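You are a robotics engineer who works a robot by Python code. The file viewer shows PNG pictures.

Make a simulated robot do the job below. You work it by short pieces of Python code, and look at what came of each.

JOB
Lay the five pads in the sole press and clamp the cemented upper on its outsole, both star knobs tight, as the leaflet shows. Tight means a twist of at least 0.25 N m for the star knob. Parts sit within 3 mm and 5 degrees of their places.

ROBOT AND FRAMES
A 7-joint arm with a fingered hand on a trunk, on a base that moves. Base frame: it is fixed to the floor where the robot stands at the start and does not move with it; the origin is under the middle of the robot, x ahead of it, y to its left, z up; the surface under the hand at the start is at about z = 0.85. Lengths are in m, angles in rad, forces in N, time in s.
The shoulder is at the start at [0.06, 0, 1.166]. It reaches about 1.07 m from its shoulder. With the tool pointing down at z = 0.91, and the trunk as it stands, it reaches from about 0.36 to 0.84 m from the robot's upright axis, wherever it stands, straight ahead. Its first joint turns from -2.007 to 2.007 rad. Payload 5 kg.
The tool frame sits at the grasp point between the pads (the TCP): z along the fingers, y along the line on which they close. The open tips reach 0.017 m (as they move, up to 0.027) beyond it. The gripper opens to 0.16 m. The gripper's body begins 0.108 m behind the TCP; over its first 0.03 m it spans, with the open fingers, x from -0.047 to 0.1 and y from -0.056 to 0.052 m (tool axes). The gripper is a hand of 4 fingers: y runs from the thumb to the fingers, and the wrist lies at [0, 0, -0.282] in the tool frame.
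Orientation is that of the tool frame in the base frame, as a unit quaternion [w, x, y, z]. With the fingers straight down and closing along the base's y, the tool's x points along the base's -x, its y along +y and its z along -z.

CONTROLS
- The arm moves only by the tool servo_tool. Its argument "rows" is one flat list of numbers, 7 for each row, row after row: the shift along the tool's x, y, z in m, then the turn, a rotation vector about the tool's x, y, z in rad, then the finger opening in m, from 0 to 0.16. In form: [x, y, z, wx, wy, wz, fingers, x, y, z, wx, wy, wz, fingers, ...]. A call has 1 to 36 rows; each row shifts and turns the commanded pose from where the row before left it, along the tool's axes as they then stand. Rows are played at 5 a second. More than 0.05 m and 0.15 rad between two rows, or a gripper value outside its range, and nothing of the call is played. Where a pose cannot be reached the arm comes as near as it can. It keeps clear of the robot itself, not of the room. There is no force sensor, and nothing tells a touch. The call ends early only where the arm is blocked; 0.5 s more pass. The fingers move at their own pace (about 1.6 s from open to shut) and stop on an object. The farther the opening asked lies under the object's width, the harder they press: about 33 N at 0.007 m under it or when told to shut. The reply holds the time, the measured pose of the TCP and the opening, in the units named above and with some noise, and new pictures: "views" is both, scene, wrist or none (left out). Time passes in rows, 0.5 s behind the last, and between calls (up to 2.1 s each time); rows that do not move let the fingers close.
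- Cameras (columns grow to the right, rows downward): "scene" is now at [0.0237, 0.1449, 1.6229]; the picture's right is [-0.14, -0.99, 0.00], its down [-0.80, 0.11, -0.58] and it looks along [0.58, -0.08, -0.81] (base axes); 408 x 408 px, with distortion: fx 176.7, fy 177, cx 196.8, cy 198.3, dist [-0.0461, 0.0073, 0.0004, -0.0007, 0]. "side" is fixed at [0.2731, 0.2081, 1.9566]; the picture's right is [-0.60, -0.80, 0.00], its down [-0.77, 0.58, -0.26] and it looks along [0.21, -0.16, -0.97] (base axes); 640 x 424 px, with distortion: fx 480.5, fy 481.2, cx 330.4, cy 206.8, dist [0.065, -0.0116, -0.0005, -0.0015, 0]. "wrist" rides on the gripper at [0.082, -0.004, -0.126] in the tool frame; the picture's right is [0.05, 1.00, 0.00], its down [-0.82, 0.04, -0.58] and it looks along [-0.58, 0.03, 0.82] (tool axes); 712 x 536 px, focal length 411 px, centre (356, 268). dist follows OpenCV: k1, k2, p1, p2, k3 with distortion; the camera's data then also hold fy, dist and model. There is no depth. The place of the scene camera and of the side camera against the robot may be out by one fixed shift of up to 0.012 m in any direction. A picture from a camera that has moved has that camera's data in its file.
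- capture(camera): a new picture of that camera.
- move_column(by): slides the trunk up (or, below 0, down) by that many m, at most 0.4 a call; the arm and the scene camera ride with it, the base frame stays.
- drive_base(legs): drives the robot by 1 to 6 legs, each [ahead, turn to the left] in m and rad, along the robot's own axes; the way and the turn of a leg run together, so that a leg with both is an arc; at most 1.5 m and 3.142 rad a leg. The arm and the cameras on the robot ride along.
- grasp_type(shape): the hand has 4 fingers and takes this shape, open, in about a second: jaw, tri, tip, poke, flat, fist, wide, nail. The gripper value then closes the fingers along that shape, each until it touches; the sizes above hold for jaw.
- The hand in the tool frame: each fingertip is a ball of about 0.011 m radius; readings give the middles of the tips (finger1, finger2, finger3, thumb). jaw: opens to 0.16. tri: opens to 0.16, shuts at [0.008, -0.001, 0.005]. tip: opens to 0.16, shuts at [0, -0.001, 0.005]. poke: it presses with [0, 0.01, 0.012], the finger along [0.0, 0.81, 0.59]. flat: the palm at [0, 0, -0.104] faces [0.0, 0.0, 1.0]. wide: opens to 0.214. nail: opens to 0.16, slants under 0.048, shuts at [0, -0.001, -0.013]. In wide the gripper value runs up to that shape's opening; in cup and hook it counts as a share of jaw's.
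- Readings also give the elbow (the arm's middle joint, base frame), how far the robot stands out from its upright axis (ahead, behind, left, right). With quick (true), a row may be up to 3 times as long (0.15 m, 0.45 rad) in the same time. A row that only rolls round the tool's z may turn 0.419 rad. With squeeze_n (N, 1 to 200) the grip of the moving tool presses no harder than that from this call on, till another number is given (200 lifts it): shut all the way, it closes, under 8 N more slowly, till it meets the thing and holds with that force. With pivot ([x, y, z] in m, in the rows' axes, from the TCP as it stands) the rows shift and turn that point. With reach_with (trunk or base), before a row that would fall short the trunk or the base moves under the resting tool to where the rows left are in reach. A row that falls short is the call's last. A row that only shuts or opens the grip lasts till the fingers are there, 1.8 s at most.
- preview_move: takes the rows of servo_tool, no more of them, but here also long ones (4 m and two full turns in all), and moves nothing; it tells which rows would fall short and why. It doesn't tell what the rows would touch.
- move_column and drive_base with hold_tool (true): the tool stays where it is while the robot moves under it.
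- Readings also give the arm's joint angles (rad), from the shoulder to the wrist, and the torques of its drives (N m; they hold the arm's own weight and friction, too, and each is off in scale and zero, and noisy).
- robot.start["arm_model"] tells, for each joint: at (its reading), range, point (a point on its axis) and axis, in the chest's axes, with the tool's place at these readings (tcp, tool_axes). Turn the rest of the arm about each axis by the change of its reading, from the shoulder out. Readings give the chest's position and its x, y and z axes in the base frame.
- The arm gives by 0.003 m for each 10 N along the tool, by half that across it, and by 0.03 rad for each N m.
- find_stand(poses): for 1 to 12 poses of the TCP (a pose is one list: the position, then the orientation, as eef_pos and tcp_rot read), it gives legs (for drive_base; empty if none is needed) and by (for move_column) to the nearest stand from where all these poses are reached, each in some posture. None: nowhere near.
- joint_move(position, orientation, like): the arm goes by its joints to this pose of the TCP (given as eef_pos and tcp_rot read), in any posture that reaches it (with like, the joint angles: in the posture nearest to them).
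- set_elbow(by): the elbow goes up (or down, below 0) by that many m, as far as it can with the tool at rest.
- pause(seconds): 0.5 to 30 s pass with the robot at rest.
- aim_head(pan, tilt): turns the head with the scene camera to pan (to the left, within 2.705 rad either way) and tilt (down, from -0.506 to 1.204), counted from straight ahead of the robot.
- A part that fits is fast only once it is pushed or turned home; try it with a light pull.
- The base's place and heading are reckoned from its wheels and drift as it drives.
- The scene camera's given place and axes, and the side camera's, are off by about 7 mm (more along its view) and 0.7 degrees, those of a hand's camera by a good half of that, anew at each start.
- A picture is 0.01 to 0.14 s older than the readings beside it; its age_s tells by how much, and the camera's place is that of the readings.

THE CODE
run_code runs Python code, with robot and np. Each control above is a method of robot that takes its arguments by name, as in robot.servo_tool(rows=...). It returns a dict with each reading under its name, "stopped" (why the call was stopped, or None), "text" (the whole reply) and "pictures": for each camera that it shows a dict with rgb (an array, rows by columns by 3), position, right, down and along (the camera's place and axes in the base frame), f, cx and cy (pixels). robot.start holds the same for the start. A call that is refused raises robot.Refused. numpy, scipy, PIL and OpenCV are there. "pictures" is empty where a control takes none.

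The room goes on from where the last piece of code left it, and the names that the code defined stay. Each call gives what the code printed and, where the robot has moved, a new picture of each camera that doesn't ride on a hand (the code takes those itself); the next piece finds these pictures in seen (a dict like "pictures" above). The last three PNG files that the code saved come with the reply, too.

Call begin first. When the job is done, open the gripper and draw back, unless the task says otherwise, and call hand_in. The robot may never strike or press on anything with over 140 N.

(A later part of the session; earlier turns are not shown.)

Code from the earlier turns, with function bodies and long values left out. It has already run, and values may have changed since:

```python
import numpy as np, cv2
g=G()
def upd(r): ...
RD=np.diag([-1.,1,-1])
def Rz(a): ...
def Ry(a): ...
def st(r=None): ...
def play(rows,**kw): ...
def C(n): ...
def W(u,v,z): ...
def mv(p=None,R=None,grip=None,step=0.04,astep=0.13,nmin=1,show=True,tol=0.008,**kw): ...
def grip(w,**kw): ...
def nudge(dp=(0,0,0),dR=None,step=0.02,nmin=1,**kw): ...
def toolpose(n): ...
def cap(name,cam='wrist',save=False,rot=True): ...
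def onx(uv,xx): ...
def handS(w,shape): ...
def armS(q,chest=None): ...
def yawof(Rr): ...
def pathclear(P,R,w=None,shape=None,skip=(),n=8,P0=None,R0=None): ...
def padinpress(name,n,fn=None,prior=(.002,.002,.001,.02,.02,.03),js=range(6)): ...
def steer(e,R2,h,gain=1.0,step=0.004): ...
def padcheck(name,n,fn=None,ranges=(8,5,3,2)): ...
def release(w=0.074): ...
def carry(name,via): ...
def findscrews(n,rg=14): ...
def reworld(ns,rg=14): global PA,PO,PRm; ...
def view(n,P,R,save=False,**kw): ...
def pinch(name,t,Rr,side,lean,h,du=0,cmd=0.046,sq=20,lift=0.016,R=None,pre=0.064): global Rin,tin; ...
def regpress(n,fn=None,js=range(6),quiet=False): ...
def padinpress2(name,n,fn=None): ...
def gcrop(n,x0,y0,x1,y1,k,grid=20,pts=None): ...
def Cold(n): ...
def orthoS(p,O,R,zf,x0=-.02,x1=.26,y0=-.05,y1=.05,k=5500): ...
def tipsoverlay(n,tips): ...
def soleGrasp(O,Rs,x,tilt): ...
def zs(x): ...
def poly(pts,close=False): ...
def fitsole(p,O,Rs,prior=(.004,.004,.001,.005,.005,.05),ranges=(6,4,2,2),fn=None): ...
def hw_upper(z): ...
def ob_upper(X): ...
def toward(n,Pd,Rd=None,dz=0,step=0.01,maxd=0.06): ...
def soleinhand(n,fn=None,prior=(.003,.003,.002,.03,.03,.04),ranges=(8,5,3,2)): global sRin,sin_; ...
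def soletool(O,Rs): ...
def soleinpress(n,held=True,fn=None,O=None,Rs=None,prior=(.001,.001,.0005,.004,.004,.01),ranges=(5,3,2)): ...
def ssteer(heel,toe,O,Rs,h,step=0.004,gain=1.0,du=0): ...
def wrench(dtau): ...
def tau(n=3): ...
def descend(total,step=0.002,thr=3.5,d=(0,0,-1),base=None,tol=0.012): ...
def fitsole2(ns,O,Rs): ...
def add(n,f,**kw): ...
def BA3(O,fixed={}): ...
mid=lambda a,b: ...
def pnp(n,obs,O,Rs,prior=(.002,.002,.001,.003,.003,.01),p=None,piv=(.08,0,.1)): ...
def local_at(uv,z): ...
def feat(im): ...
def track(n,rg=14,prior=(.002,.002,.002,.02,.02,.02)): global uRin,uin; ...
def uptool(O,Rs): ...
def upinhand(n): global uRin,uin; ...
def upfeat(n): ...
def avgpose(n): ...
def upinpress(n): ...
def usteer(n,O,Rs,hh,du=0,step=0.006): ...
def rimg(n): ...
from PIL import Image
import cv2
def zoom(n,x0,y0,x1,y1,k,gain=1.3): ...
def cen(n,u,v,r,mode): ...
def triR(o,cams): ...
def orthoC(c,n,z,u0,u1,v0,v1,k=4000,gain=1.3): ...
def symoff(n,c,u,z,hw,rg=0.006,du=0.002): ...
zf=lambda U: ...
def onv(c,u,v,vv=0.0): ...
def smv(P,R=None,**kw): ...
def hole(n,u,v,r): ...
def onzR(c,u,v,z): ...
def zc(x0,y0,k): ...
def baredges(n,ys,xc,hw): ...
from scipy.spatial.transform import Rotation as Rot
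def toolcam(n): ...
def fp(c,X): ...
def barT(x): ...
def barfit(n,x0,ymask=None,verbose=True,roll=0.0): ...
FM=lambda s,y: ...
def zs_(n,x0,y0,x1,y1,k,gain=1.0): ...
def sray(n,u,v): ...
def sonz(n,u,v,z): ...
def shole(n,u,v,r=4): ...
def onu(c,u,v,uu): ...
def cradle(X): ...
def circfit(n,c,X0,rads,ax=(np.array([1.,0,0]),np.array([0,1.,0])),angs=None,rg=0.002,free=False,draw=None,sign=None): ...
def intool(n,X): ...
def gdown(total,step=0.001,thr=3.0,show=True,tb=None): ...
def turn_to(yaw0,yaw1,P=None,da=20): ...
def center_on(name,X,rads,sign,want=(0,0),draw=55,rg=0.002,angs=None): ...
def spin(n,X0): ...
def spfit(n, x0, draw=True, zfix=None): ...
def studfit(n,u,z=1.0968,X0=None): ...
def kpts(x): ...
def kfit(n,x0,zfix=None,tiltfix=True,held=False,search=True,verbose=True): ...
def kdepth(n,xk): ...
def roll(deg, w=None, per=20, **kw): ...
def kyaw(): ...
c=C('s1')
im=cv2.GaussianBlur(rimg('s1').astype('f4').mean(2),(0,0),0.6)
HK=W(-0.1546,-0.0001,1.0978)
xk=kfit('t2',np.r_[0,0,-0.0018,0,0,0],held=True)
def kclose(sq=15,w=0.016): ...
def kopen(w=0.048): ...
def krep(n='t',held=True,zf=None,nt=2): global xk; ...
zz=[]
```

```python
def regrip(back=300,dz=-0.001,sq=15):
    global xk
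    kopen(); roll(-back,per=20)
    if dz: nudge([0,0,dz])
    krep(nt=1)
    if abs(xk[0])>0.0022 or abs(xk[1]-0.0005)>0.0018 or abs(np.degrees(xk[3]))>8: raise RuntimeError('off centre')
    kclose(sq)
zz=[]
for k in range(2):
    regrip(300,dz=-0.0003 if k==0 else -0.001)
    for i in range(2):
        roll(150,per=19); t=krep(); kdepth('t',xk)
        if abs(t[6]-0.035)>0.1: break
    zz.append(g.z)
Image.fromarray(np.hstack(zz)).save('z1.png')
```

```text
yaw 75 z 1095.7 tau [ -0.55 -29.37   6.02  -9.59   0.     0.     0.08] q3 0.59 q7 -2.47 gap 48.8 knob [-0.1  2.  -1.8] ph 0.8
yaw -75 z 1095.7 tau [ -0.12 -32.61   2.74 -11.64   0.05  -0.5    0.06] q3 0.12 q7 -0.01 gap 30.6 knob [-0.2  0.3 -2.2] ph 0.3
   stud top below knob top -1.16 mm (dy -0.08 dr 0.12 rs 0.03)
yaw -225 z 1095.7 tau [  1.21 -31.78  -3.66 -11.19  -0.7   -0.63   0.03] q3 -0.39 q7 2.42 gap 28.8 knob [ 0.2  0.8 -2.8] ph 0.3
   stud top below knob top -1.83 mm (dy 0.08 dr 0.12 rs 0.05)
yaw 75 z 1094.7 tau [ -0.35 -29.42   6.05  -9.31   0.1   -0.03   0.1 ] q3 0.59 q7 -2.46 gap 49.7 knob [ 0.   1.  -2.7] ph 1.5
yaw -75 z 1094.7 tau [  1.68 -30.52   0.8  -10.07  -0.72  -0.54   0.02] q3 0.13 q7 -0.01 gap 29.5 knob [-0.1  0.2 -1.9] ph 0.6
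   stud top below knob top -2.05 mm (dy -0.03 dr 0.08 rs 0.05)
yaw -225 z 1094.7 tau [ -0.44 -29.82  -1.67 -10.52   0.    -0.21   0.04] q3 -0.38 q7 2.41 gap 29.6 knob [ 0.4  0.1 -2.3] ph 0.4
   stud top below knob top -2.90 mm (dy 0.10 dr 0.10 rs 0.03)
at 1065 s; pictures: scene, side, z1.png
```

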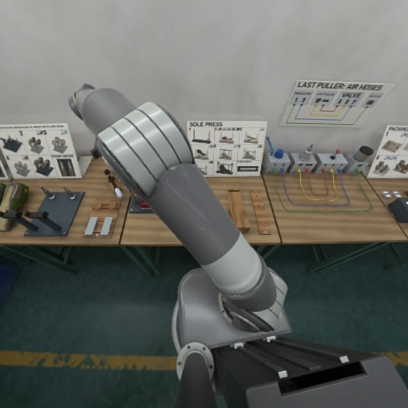

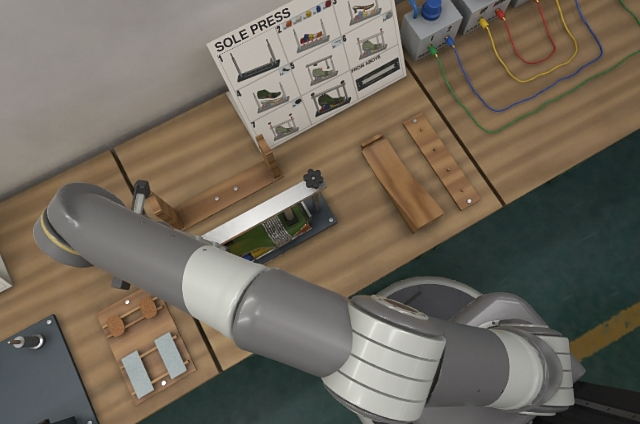

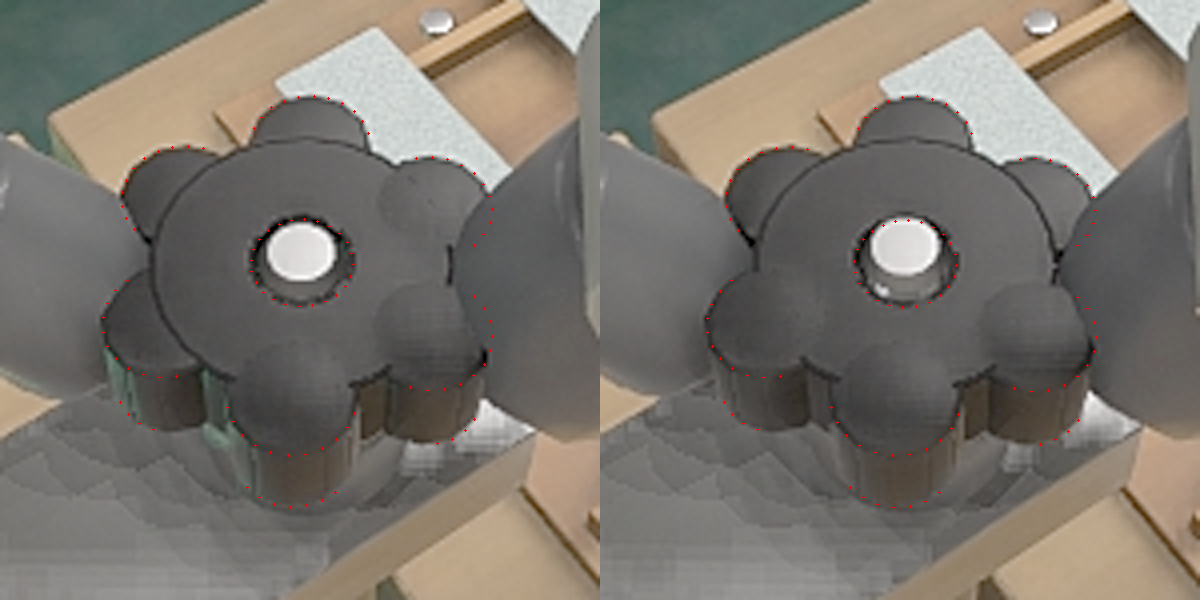

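```python
def t7(n=4): return tau(n)[6]
def runup(total,step=30,thr=0.09,base=0.04):
    done=0
    while done<total-1e-6:
        roll(step,per=15); done+=step
        t=g.r['joint torques'][6]
        cap('t'); x=kfit('t',xk,held=True,search=False,verbose=False); ph=np.degrees(x[3])
        if abs(t-base)>0.06 or abs(ph)>2: t=t7(4)
        print('  +%d yaw %.0f tau7 %.3f phase %.1f gap %.1f'%(done,kyaw(),t,ph,g.r['finger_gap']*1e3))
        if abs(t-base)>thr or abs(ph)>4: return True,done
    return False,done
regrip(300,dz=-0.001)
roll(120,per=19); krep()
hit,done=runup(180,30); krep(); kdepth('t',xk)
if not hit:
    regrip(300,dz=-0.001)
    hit,done=runup(300,15); krep(); kdepth('t',xk)
print(hit,done)
Image.fromarray(g.z).save('z1.png')
```

```text
yaw 75 z 1093.7 tau [ -0.17 -29.65   6.05  -9.26   0.12  -0.05   0.07] q3 0.60 q7 -2.45 gap 48.6 knob [-0.1  1.2 -2.2] ph -0.8
yaw -45 z 1093.7 tau [  0.29 -32.2    2.99 -11.43  -0.19  -0.61   0.  ] q3 0.23 q7 -0.49 gap 28.5 knob [-0.   0.3 -2.4] ph 0.0
  +30 yaw -75 tau7 0.040 phase -0.3 gap 28.5
  +60 yaw -105 tau7 0.030 phase -0.4 gap 28.5
  +90 yaw -135 tau7 0.050 phase -0.0 gap 28.5
  +120 yaw -165 tau7 0.048 phase -0.3 gap 28.5
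  +150 yaw -195 tau7 0.045 phase 0.6 gap 28.7
  +180 yaw -225 tau7 0.030 phase -0.4 gap 28.4
yaw -225 z 1093.7 tau [ -0.4  -33.47  -2.04 -12.29   0.09  -0.29   0.02] q3 -0.38 q7 2.42 gap 28.4 knob [ 0.   1.1 -2.1] ph 0.4
   stud top below knob top -3.74 mm (dy 0.05 dr 0.10 rs 0.06)
yaw 75 z 1092.7 tau [ -0.18 -29.75   6.15  -9.4    0.11  -0.04   0.05] q3 0.60 q7 -2.45 gap 46.7 knob [ 0.   0.8 -2.6] ph 0.4
  +15 yaw 60 tau7 0.070 phase -0.6 gap 31.8
  +30 yaw 45 tau7 0.010 phase 0.1 gap 31.8
  +45 yaw 30 tau7 0.080 phase 0.2 gap 31.7
  +60 yaw 15 tau7 0.080 phase 0.3 gap 31.3
  +75 yaw 0 tau7 0.030 phase 0.0 gap 31.2
  +90 yaw -15 tau7 0.090 phase -0.0 gap 31.2
  +105 yaw -30 tau7 0.095 phase -0.0 gap 31.0
  +120 yaw -45 tau7 0.125 phase -0.5 gap 30.8
  +135 yaw -60 tau7 0.207 phase -0.6 gap 30.8
yaw -60 z 1092.7 tau [ -1.62 -31.98   4.24 -10.76   0.74   0.4    0.2 ] q3 0.18 q7 -0.24 gap 30.8 knob [-0.5 -0.  -2. ] ph -0.7
   stud top below knob top -4.08 mm (dy 0.02 dr 0.13 rs 0.06)
True 135
at 1100 s; pictures: scene, side, z1.png
```

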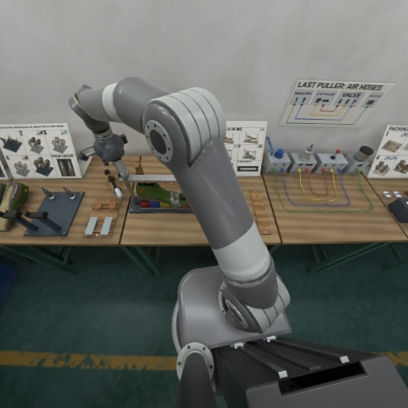

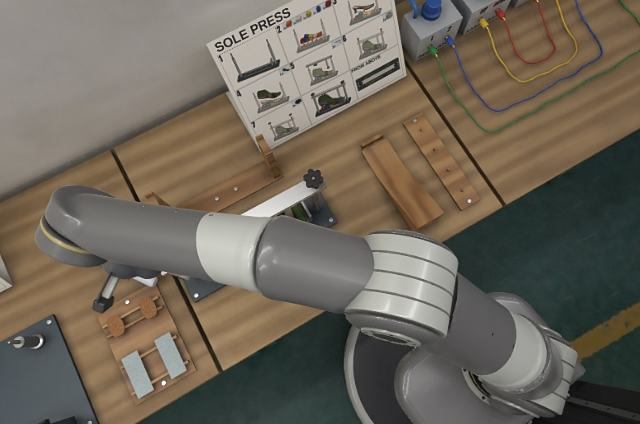

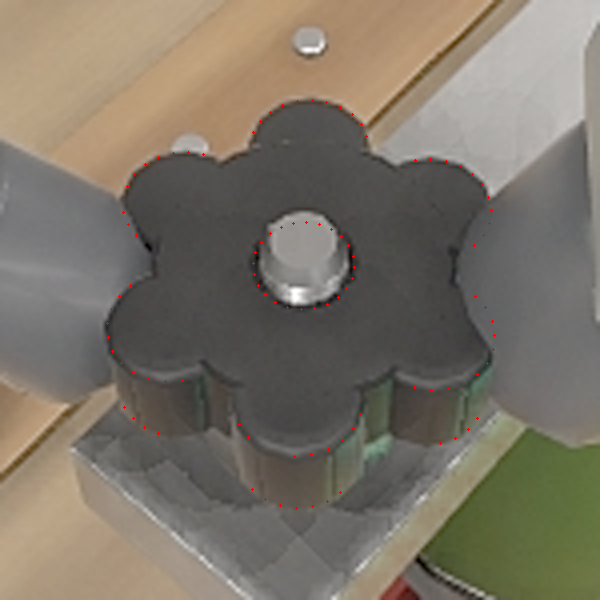

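```python
roll(-1.0); kopen(); krep(nt=1)
g.heel=dict(p=g.cp.copy(),yaw=kyaw(),ph=np.degrees(xk[3])); print(g.heel)
nudge([0,0,0.06],step=0.015)
mv(W(0.0,-0.01,1.16),Rz(-10)@RD,step=0.04,astep=0.14,show=False)
TK=W(0.1562,0.0,1.098)
mv(TK+[0,0,0.055],Rz(45)@RD,step=0.04,astep=0.14,show=False)
mv(TK+[0,0,0.016],g.cR,step=0.015,show=False); st()
cap('u1'); xk=kfit('u1',np.r_[0,0,0.016,0,0,0],zfix=0.016); zz=[g.z]
nudge(g.cR@np.array([0.5*xk[0],0.5*(xk[1]-0.0005),0]))
mv(np.r_[g.cp[:2],1.0965],g.cR,step=0.006,show=False); st()
cap('u2',save=True); xk=kfit('u2',np.r_[0,0,-0.0018,0,0,0],held=True); g.kd=0.001; kdepth('u2',xk); zz.append(g.z)
Image.fromarray(np.hstack(zz)).save('z1.png')
```

```text
yaw -59 z 1092.7 tau [ -0.21 -30.25   2.78 -10.3    0.01  -0.21   0.02] q3 0.18 q7 -0.25 gap 46.5 knob [-0.5  0.4 -2.1] ph -1.2
{'p': array([0.5672, 0.3767, 1.0927]), 'yaw': np.float64(-58.999999999999886), 'ph': np.float64(-1.209120743692716)}
t 1108.5 pos [0.5279 0.0695 1.1129] err(mm) [ 0.8  0.3 -1.1] rot err(deg) [0.1 0.  0.3] gap 0.0463 stop None 
  q [0.108, 0.176, 0.279, 1.878, -0.412, 1.29, -2.529] tau [0.37, -19.45, 1.87, -9.93, 0.12, 0.03, 0.0] elb [0.167, -0.0012, 1.5389] chestz 1.1653
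u1 knob top [-1.67  0.39 15.57] phase -0.2 tilt [-0.1 -0.2] res 0.43 n 92
t 1110.0 pos [0.527  0.0696 1.0945] err(mm) [-0.7 -0.2 -2. ] rot err(deg) [0.2 0.2 0.3] gap 0.0463 stop None 
  q [0.106, 0.195, 0.279, 1.902, -0.4, 1.237, -2.505] tau [-0.42, -20.09, 2.26, -9.65, 0.03, 0.07, -0.01] elb [0.1717, 0.0012, 1.538] chestz 1.1652
u2 knob top [-0.28  0.07 -4.7 ] phase 0.2 tilt [0.1 0. ] res 0.22 n 73
   stud top below knob top 1.01 mm (dy -0.09 dr 0.11 rs 0.07)
at 1110 s; pictures: scene, side, u2.png, z1.png
```

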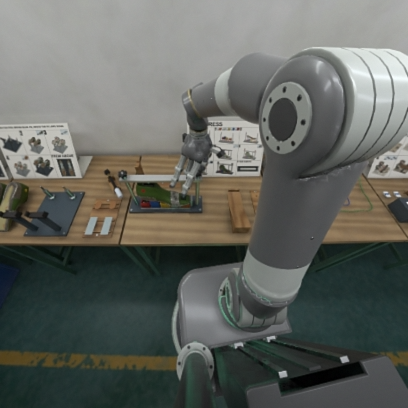

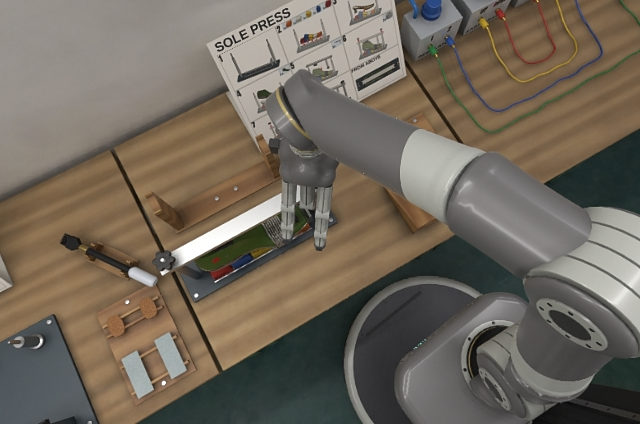

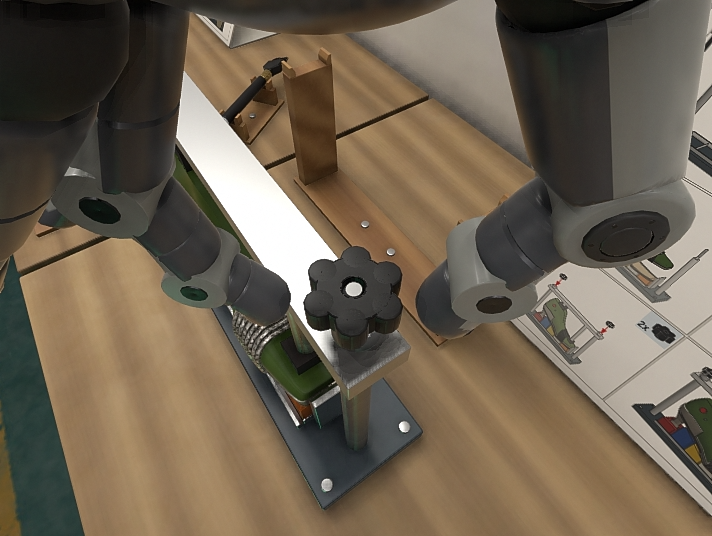

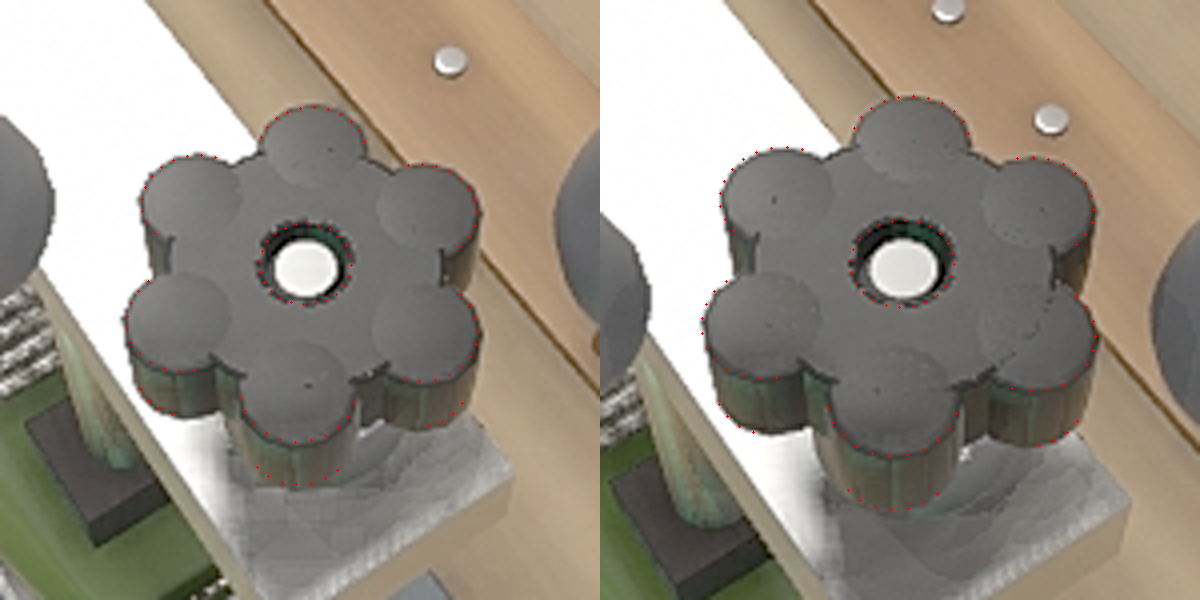

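```python
nudge(g.cR@np.array([-0.0003,-0.0002,-0.001]))
krep(); kclose(); nudge([0,0,-0.001]); krep(); zz=[]
stop=False
for k in range(3):
    if k: regrip(300,dz=-0.0 if k==1 else -0.001)
    for i in range(2):
        roll(150,per=19); t=krep(); kdepth('t',xk)
        if abs(t[6]-0.035)>0.08: stop=True; break
    zz.append(g.z)
    if stop or (k==0 and g.kd>0.0006): print('stop'); break
Image.fromarray(np.hstack(zz)).save('z1.png')
```

```text
yaw 45 z 1097.5 tau [ -0.2  -20.24   2.12  -9.56   0.06   0.08   0.04] q3 0.28 q7 -2.51 gap 46.3 knob [-0.3  0.1 -2.8] ph -0.2
yaw 45 z 1096.5 tau [  0.08 -20.76   1.72 -10.19  -0.12  -0.38   0.04] q3 0.28 q7 -2.51 gap 30.4 knob [-0.2  0.5 -3.4] ph 0.1
yaw -105 z 1096.5 tau [ -1.28 -22.05   2.48 -11.39   0.46  -0.27   0.06] q3 0.01 q7 0.07 gap 30.3 knob [-0.2 -0.  -3.8] ph -0.2
   stud top below knob top 0.68 mm (dy 0.23 dr 0.13 rs 0.05)
yaw -255 z 1096.5 tau [ -0.36 -21.71   0.36 -11.36   0.04  -0.29   0.04] q3 -0.26 q7 2.62 gap 29.8 knob [-0.5  0.8 -2.9] ph 0.3
   stud top below knob top -0.01 mm (dy -0.12 dr 0.18 rs 0.06)
yaw 45 z 1096.5 tau [ -0.77 -20.12   1.71  -9.44   0.12   0.14   0.08] q3 0.28 q7 -2.50 gap 47.9 knob [ 0.3  0.5 -2.8] ph -0.0
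yaw -105 z 1096.5 tau [ -0.44 -22.56   2.09  -9.48   0.32   0.33   0.02] q3 0.02 q7 0.07 gap 30.7 knob [-0.1 -0.1 -3.1] ph -0.3
   stud top below knob top -0.44 mm (dy 0.14 dr 0.14 rs 0.06)
yaw -255 z 1096.5 tau [ -1.54 -21.65   1.88 -11.01   0.62  -0.02   0.05] q3 -0.26 q7 2.64 gap 30.7 knob [-0.   0.5 -2.9] ph 0.7
   stud top below knob top -0.99 mm (dy -0.19 dr 0.16 rs 0.04)
yaw 45 z 1095.5 tau [ -0.51 -19.82   1.74  -9.53   0.1    0.05   0.07] q3 0.28 q7 -2.50 gap 49.7 knob [ 1.1  0.4 -2.3] ph 0.0
yaw -105 z 1095.5 tau [ -1.18 -22.28   2.4  -10.78   0.6   -0.28   0.02] q3 0.01 q7 0.07 gap 29.8 knob [ 0.4  0.3 -3.3] ph 0.5
   stud top below knob top -1.57 mm (dy 0.00 dr 0.11 rs 0.04)
yaw -255 z 1095.5 tau [ -1.34 -22.71   1.54 -11.88   0.5   -0.09   0.06] q3 -0.26 q7 2.63 gap 29.4 knob [ 0.1  0.9 -2.5] ph 1.3
   stud top below knob top -1.93 mm (dy -0.18 dr 0.15 rs 0.06)
at 1143 s; pictures: scene, side, z1.png
```

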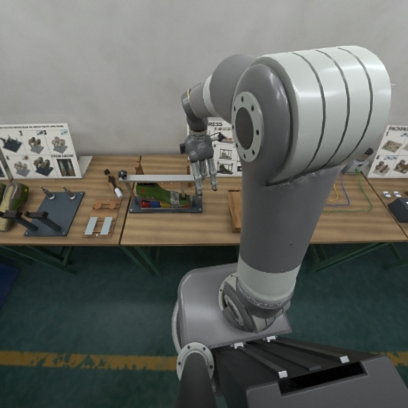

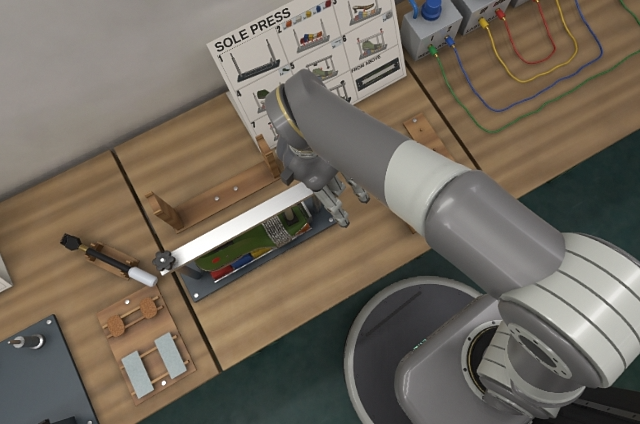

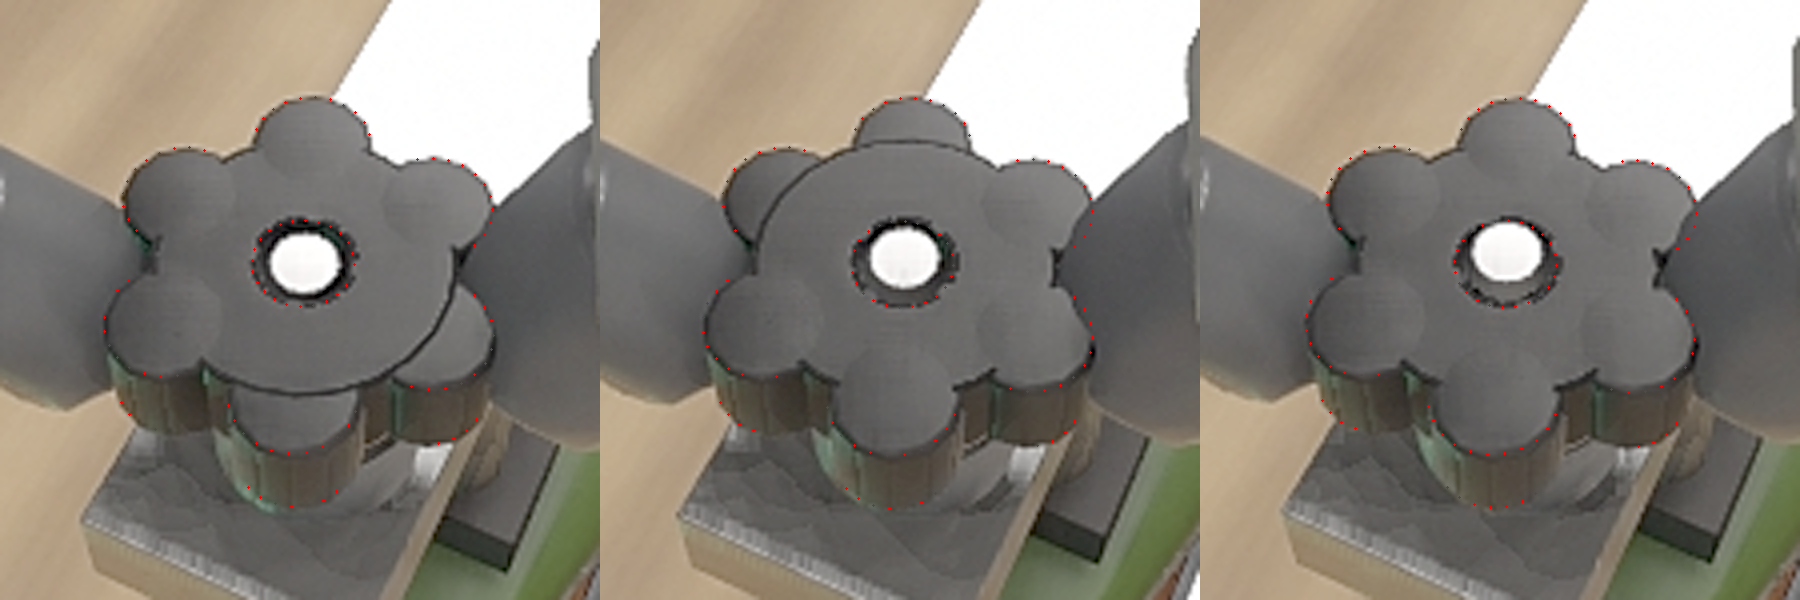

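```python
regrip(300,dz=-0.001)
roll(120,per=19); krep()
hit,done=runup(180,45); krep(); kdepth('t',xk)
if not hit:
    regrip(300,dz=-0.001)
    hit,done=runup(150,30)
    if not hit: hit,done=runup(150,15)
    krep(); kdepth('t',xk)
print(hit,done)
Image.fromarray(g.z).save('z1.png')
```

```text
yaw 45 z 1094.5 tau [ -0.34 -20.19   2.12  -9.39   0.15  -0.04   0.07] q3 0.29 q7 -2.49 gap 47.7 knob [ 1.4  0.2 -3.5] ph 1.0
yaw -75 z 1094.5 tau [ -1.4  -22.22   3.04  -9.93   0.8    0.3    0.05] q3 0.07 q7 -0.44 gap 32.4 knob [ 0.6  0.1 -4.1] ph 0.3
  +45 yaw -120 tau7 0.050 phase 0.0 gap 32.0
  +90 yaw -165 tau7 0.030 phase -0.1 gap 31.7
  +135 yaw -210 tau7 0.020 phase -0.0 gap 31.6
  +180 yaw -255 tau7 0.000 phase 0.8 gap 31.6
yaw -255 z 1094.5 tau [ -0.1  -22.78   0.3  -12.3    0.04  -0.34   0.01] q3 -0.26 q7 2.64 gap 31.6 knob [ 0.2  0.7 -2.9] ph 0.8
   stud top below knob top -3.12 mm (dy -0.18 dr 0.16 rs 0.05)
yaw 45 z 1093.5 tau [ -0.3  -20.06   2.02  -9.31   0.14  -0.04   0.08] q3 0.29 q7 -2.50 gap 47.7 knob [ 0.7  0.2 -2.4] ph 0.6
  +30 yaw 15 tau7 0.020 phase 0.4 gap 30.2
  +60 yaw -15 tau7 -0.010 phase 0.0 gap 30.2
  +90 yaw -45 tau7 0.070 phase 0.1 gap 29.5
  +120 yaw -75 tau7 0.060 phase -0.1 gap 29.2
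  +150 yaw -105 tau7 0.030 phase -0.2 gap 28.3
  +15 yaw -120 tau7 0.000 phase -0.2 gap 28.1
  +30 yaw -135 tau7 0.060 phase 0.7 gap 27.5
  +45 yaw -150 tau7 0.030 phase 0.2 gap 27.4
  +60 yaw -165 tau7 0.040 phase -0.2 gap 27.4
  +75 yaw -180 tau7 0.070 phase -0.0 gap 27.4
  +90 yaw -195 tau7 0.095 phase 0.2 gap 27.2
  +105 yaw -210 tau7 0.122 phase -0.3 gap 27.2
  +120 yaw -225 tau7 0.145 phase -0.7 gap 27.1
yaw -225 z 1093.5 tau [ -1.65 -22.02   2.04 -10.86   0.82   0.06   0.18] q3 -0.20 q7 2.12 gap 27.1 knob [ 0.6  0.2 -3.1] ph -0.7
   stud top below knob top -4.37 mm (dy 0.05 dr 0.03 rs 0.08)
True 120
at 1178 s; pictures: scene, side, z1.png
```

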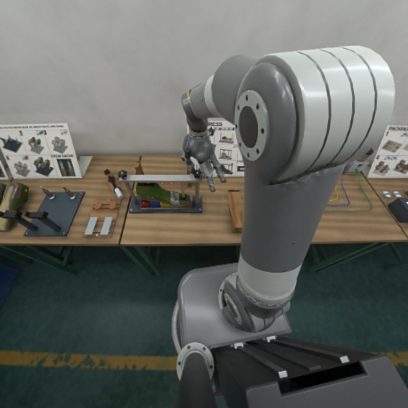

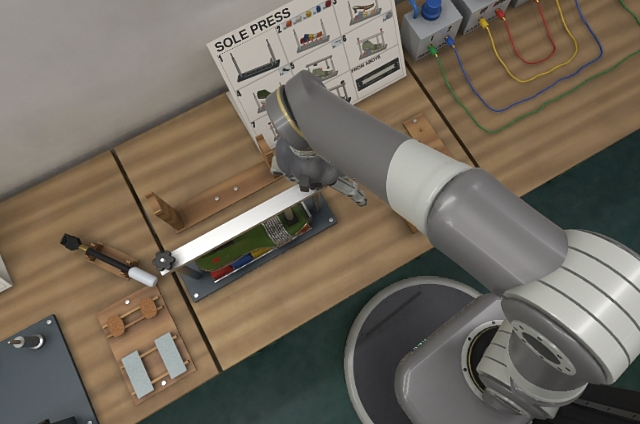

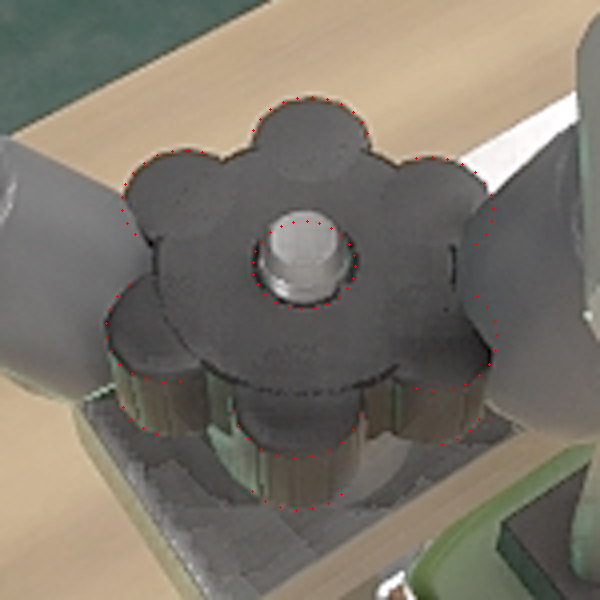

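```python
roll(-1.0); kopen(); roll(-180+0.3,per=20)
roll(2);roll(-2+0.0); b=t7(8); print('base',b)
krep(nt=1); kclose(30,w=0.012); krep()
def tighten(target,step=8,maxdeg=150):
    done=0; log=[]
    while done<maxdeg:
        roll(step,per=8); done+=step
        t=t7(4); cap('t'); x=kfit('t',xk,held=True,search=False,verbose=False); ph=np.degrees(x[3])
        P,R=toolpose('t'); err=np.degrees(Rot.from_matrix(R@g.cR.T).as_rotvec()[2])
        print('  +%d yaw %.0f tau7 %.3f phase %.1f yawerr %.2f gap %.1f'%(done,kyaw(),t,ph,err,g.r['finger_gap']*1e3))
        log.append((done,t,ph))
        if t>=target or abs(ph)>14: break
    return log
lg=tighten(0.36)
Image.fromarray(g.z).save('z1.png')
```

```text
base 0.04375
yaw -44 z 1093.5 tau [ -0.07 -20.66   1.74  -9.71   0.06  -0.12   0.03] q3 0.13 q7 -0.97 gap 48.7 knob [-0.7 -0.3 -2.1] ph -0.3
yaw -44 z 1093.5 tau [ -0.84 -21.38   2.38  -9.84   0.47   0.06   0.11] q3 0.13 q7 -0.97 gap 32.1 knob [-0.3 -0.1 -2.4] ph 0.1
  +8 yaw -52 tau7 0.195 phase -0.4 yawerr 0.33 gap 31.8
  +16 yaw -60 tau7 0.210 phase -0.0 yawerr 0.38 gap 31.5
  +24 yaw -68 tau7 0.190 phase -0.6 yawerr 0.50 gap 30.7
  +32 yaw -76 tau7 0.247 phase -0.6 yawerr 0.38 gap 30.3
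  +40 yaw -84 tau7 0.295 phase -0.6 yawerr 0.79 gap 30.3
  +48 yaw -92 tau7 0.323 phase -0.8 yawerr 0.75 gap 30.2
  +56 yaw -100 tau7 0.360 phase -1.0 yawerr 0.89 gap 30.2
at 1200 s; pictures: scene, side, z1.png
```

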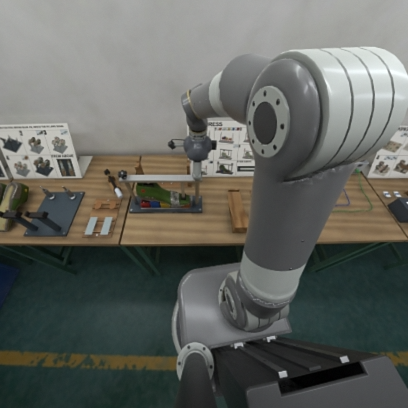

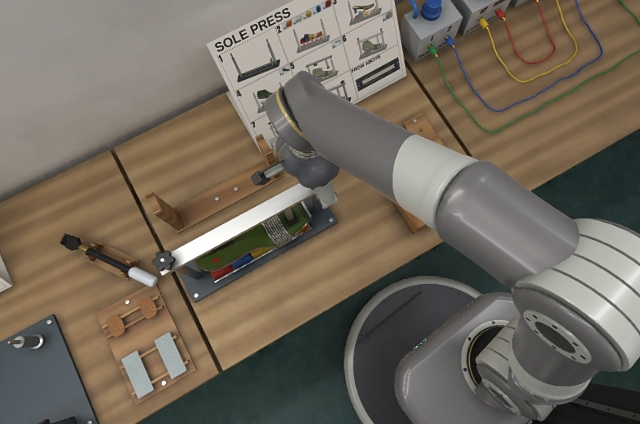

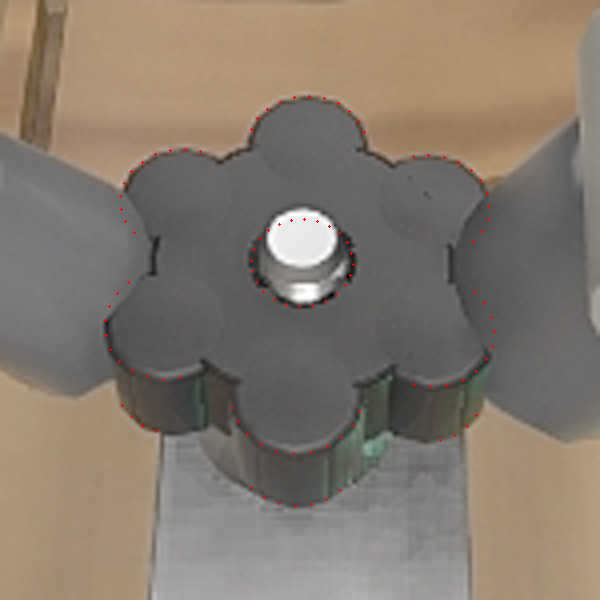

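```python
lg=tighten(0.47,step=8,maxdeg=56)
roll(-1.5); kopen(); krep(nt=3); kdepth('t',xk)
g.toe=dict(p=g.cp.copy(),yaw=kyaw(),ph=np.degrees(xk[3])); print(g.toe)
nudge([0,0,0.06],step=0.015)
mv(W(0.0,-0.01,1.16),Rz(-50)@RD,step=0.04,astep=0.14,show=False)
hp=g.heel['p']; y0=g.heel['yaw']-g.heel['ph']+60; print(y0)
mv(hp+[0,0,0.06],Rz(y0)@RD,step=0.04,astep=0.14,show=False)
mv(hp+[0,0,0.016],g.cR,step=0.015,show=False); st()
cap('v1'); xk=kfit('v1',np.r_[0,0,0.0145,0,0,0],zfix=0.0145); zz=[g.z]
Image.fromarray(np.hstack(zz)).save('z1.png')
```

```text
+8 yaw -108 tau7 0.412 phase -1.2 yawerr 0.68 gap 30.0
  +16 yaw -116 tau7 0.427 phase -0.9 yawerr 1.17 gap 29.8
  +24 yaw -124 tau7 0.485 phase -1.7 yawerr 1.02 gap 29.8
yaw -123 z 1093.5 tau [ -0.12 -20.89   1.14  -9.53  -0.04  -0.19   0.04] q3 -0.01 q7 0.38 gap 48.5 knob [-0.8  0.9 -3. ] ph -1.8
   stud top below knob top -4.04 mm (dy -0.08 dr 0.08 rs 0.04)
{'p': array([0.5281, 0.0698, 1.0935]), 'yaw': np.float64(-122.79999999999997), 'ph': np.float64(-1.7826468153229973)}
2.2091207436928286
t 1214.7 pos [0.5669 0.3756 1.1078] err(mm) [-0.3 -1.1 -0.9] rot err(deg) [ 0.1  0.2 -0. ] gap 0.0485 stop None 
  q [-0.387, 0.604, 0.387, 1.297, -0.668, 1.527, -1.278] tau [0.36, -30.41, 4.47, -9.8, 0.15, -0.18, 0.05] elb [0.2868, 0.1105, 1.464] chestz 1.1666
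v1 knob top [-0.22  1.12 13.91] phase 0.1 tilt [ 0.  -0.2] res 0.58 n 86
at 1215 s; pictures: scene, side, z1.png
```

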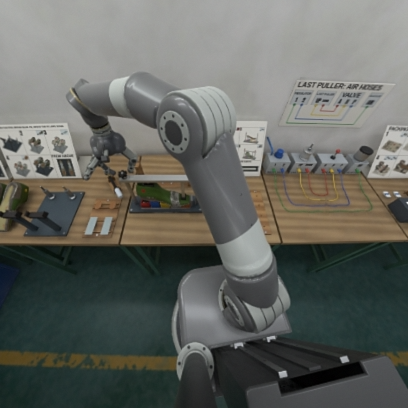

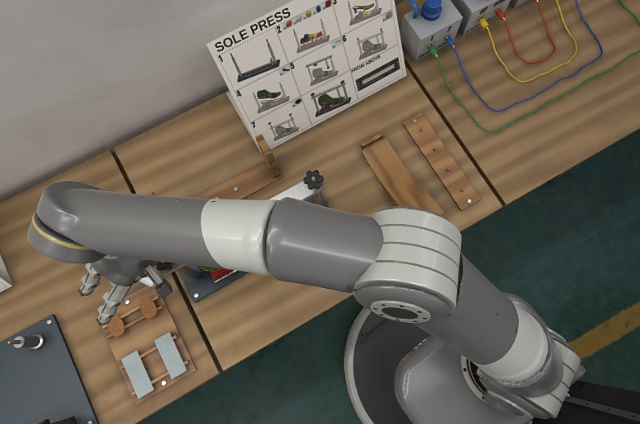

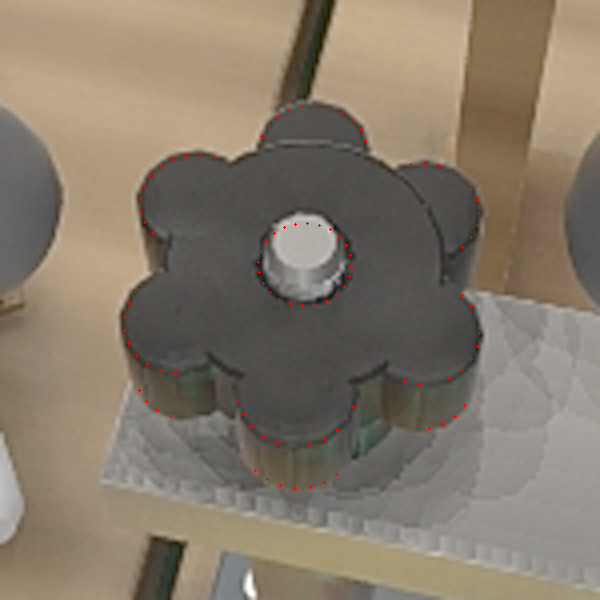

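```python
nudge(g.cR@np.array([0,0.0003,0]))
mv(np.r_[g.cp[:2],1.0927],g.cR,step=0.006,show=False)
xk=np.r_[0,0.0005,-0.0025,0,0,0]; cap('v2'); xk=kfit('v2',xk,held=True)
b=t7(8); print('base',b)
kclose(30,w=0.012); krep()
lg=tighten(0.47,step=8,maxdeg=128)
Image.fromarray(g.z).save('z1.png')
```

```text
v2 knob top [-0.26  1.08 -2.3 ] phase 0.5 tilt [0.1 0. ] res 0.28 n 68
base 0.03375
yaw 2 z 1092.7 tau [  1.49 -31.4    3.01 -10.54  -0.62  -0.49   0.01] q3 0.39 q7 -1.25 gap 33.2 knob [ 0.2  0.3 -3.6] ph 0.7
  +8 yaw -6 tau7 0.222 phase -0.5 yawerr 0.48 gap 32.6
  +16 yaw -14 tau7 0.240 phase -0.7 yawerr 0.66 gap 32.1
  +24 yaw -22 tau7 0.280 phase -0.9 yawerr 0.54 gap 32.0
  +32 yaw -30 tau7 0.280 phase -0.4 yawerr 0.66 gap 32.0
  +40 yaw -38 tau7 0.345 phase -1.0 yawerr 0.74 gap 32.0
  +48 yaw -46 tau7 0.375 phase -0.9 yawerr 0.71 gap 32.2
  +56 yaw -54 tau7 0.432 phase -1.3 yawerr 0.94 gap 32.2
  +64 yaw -62 tau7 0.465 phase -1.5 yawerr 0.89 gap 31.8
  +72 yaw -70 tau7 0.495 phase -1.4 yawerr 1.00 gap 31.6
at 1235 s; pictures: scene, side, z1.png
```

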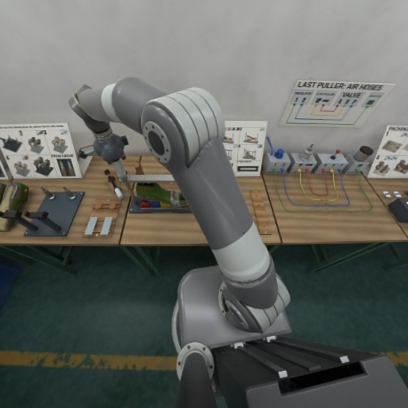

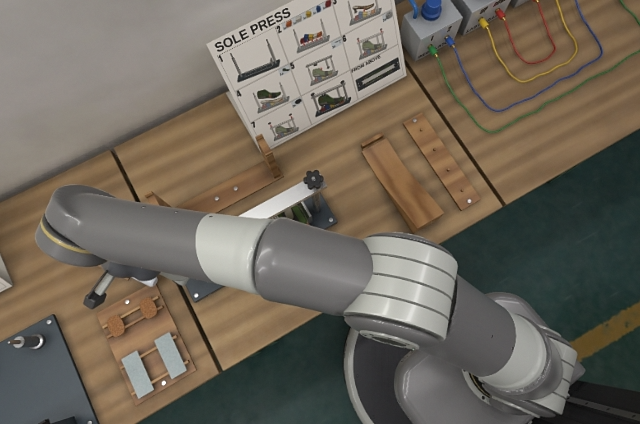

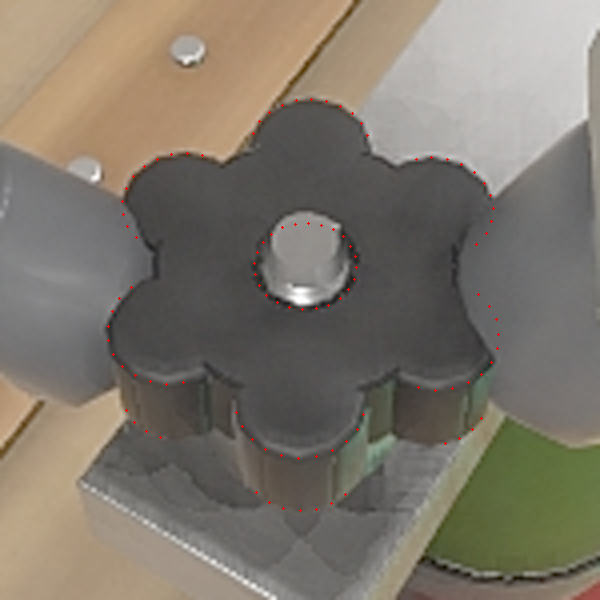

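```python
roll(-2.0); kopen(); krep(nt=3); kdepth('t',xk)
g.heel=dict(p=g.cp.copy(),yaw=kyaw(),ph=np.degrees(xk[3])); print(g.heel)
nudge([0,0,0.06],step=0.015)
mv(W(0.0,-0.01,1.16),Rz(-60)@RD,step=0.04,astep=0.14,show=False)
tp=g.toe['p']; y0=g.toe['yaw']-g.toe['ph']+60; print(y0)
mv(tp+[0,0,0.06],Rz(y0)@RD,step=0.04,astep=0.14,show=False)
mv(tp+[0,0,0.016],g.cR,step=0.015,show=False)
cap('w1'); xk=kfit('w1',np.r_[0,0,0.0135,0,0,0],zfix=0.0135)
assert abs(xk[0])<0.003 and abs(xk[1])<0.003
nudge(g.cR@np.array([0.4*xk[0],0.5*(xk[1]-0.0005),0]))
mv(np.r_[g.cp[:2],1.0935],g.cR,step=0.006,show=False)
xk=np.r_[0,0.0005,-0.0025,0,0,0]; cap('w2'); xk=kfit('w2',xk,held=True)
b=t7(6); print('base',b)
kclose(30,w=0.012); krep()
lg=tighten(0.44,step=1.5,maxdeg=6)
roll(-2.0); kopen(); krep(nt=3)
nudge([0,0,0.07],step=0.015)
```

```text
yaw -68 z 1092.7 tau [ -0.13 -30.84   2.53 -10.15  -0.    -0.21   0.06] q3 0.16 q7 -0.11 gap 47.9 knob [-1.2  1.2 -2.3] ph -0.9
   stud top below knob top -3.95 mm (dy -0.02 dr 0.20 rs 0.09)
{'p': array([0.5672, 0.377 , 1.0927]), 'yaw': np.float64(-67.79087925630718), 'ph': np.float64(-0.9376112371764741)}
-61.01735318467698
w1 knob top [-2.85 -0.08 13.38] phase 0.1 tilt [-0.1 -0.1] res 0.22 n 95
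w2 knob top [ 0.62  0.32 -1.83] phase 0.5 tilt [0.1 0.2] res 0.26 n 70
base 0.026666666666666672
yaw -61 z 1093.5 tau [  1.06 -22.27  -0.03 -10.    -0.52  -0.26   0.08] q3 0.04 q7 -0.70 gap 31.1 knob [-0.   0.1 -1.9] ph 0.4
  +1 yaw -63 tau7 0.217 phase -0.6 yawerr 0.69 gap 31.1
  +3 yaw -64 tau7 0.417 phase -1.1 yawerr 0.83 gap 30.9
  +4 yaw -66 tau7 0.482 phase -1.9 yawerr 1.29 gap 30.9
yaw -64 z 1093.5 tau [ -0.14 -20.83   1.36  -9.63   0.04  -0.15   0.04] q3 0.03 q7 -0.64 gap 47.8 knob [ 0.7  0.7 -2.1] ph -1.8
at 1258 s; pictures: scene, side
```

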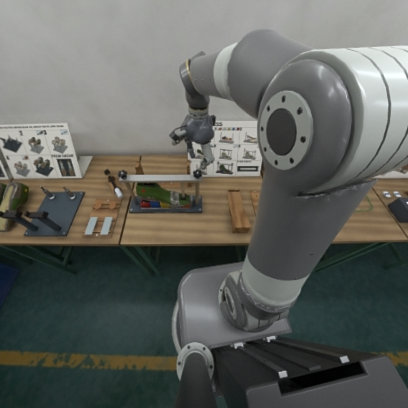

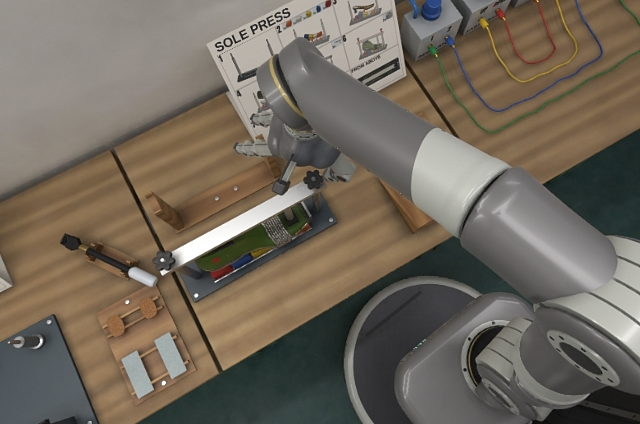

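```python
upd(robot.grasp_type(shape='jaw')); g.grip=0.16
smv(W(0.05,-0.08,1.19),Rz(-7.41)@Ry(-10)@RD,step=0.035)
smv(W(0.0,-0.10,1.16),Rz(-7.41)@Ry(-20)@RD,step=0.03)
smv(W(0.0,-0.115,1.06),Rz(-7.41)@Ry(-24)@RD,step=0.03); st()
cap('x1',save=True)
c=regpress('x1',js=[])[0]
p=fp(c,W(-0.083,-0.0241,1.004))[0].astype(int); p2=fp(c,W(-0.0614,-0.0257,0.9894))[0].astype(int)
print('RD',np.round(onv(c,*cen('x1',p[0],p[1],17,'red'),-0.0241)*1e3,1),'RV',np.round(onv(c,*cen('x1',p2[0],p2[1],8,'g'),-0.0257)*1e3,1))
smv(W(0.0,-0.11,0.95),Rz(-7.41)@Ry(-22)@RD,step=0.03)
cap('x2'); Image.fromarray(zoom('x2',150,60,580,380,3)).save('z1.png')
smv(W(-0.06,-0.12,1.04),Rz(-7.41)@Ry(-25)@RD,step=0.03)
smv(W(-0.13,-0.085,1.045),Rz(-7.41)@Ry(-40)@RD,step=0.02)
cap('x3'); Image.fromarray(zoom('x3',240,110,600,400,3)).save('z2.png')
```

```text
clear [('knobR', 85), ('bar', 87), ('postR', 95), ('rod', 95)] q [-0.46 -0.06  0.04  1.96 -0.48  1.31 -1.27] lim 0.25 ikerr 0.0
clear [('knobL', 86), ('knobR', 93), ('postL', 95), ('bar', 100)] q [-0.49 -0.08  0.21  2.08 -0.59  1.07 -0.88] lim 0.24 ikerr 0.0
clear [('bar', 57), ('shoe', 60), ('knobL', 68), ('postL', 79)] q [-0.44  0.01  0.34  2.3  -0.76  0.75 -0.43] lim 0.27 ikerr 0.0
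t 1263.9 pos [0.4328 0.2401 1.058 ] err(mm) [-0.4  1.2 -2. ] rot err(deg) [0.3 0.2 0.3] gap 0.1586 stop None 
  q [-0.377, 0.014, 0.394, 2.295, -0.756, 0.742, -0.44] tau [0.31, -15.21, 0.85, -8.71, -0.33, -0.49, 0.03] elb [0.0969, 0.0295, 1.5517] chestz 1.1655
reg: shift [ 0.5 -0.1  0.2] rot [ 0.2 -0.3 -0.8] n [9] ['A', 'D'] res [0.3, 0.0, 0.1]
RD [ -82.5  -24.1 1003.7] RV [-60.9 -25.7 989.2]
clear [('shoe', 33), ('pads', 39), ('bar', 57), ('table', 73)] q [-0.37  0.28  0.39  2.35 -1.14  0.55  0.05] lim 0.21 ikerr 0.0
clear [('shoe', 33), ('pads', 39), ('bar', 63), ('knobL', 66)] q [-0.59  0.16  0.32  2.2  -0.91  0.79 -0.23] lim 0.37 ikerr 0.0
clear [('bar', 48), ('shoe', 49), ('knobL', 56), ('postL', 63)] q [-0.64  0.34  0.42  2.08 -1.45  0.99  0.2 ] lim 0.49 ikerr 0.0
at 1269 s; pictures: scene, side, x1.png, z1.png, z2.png
```

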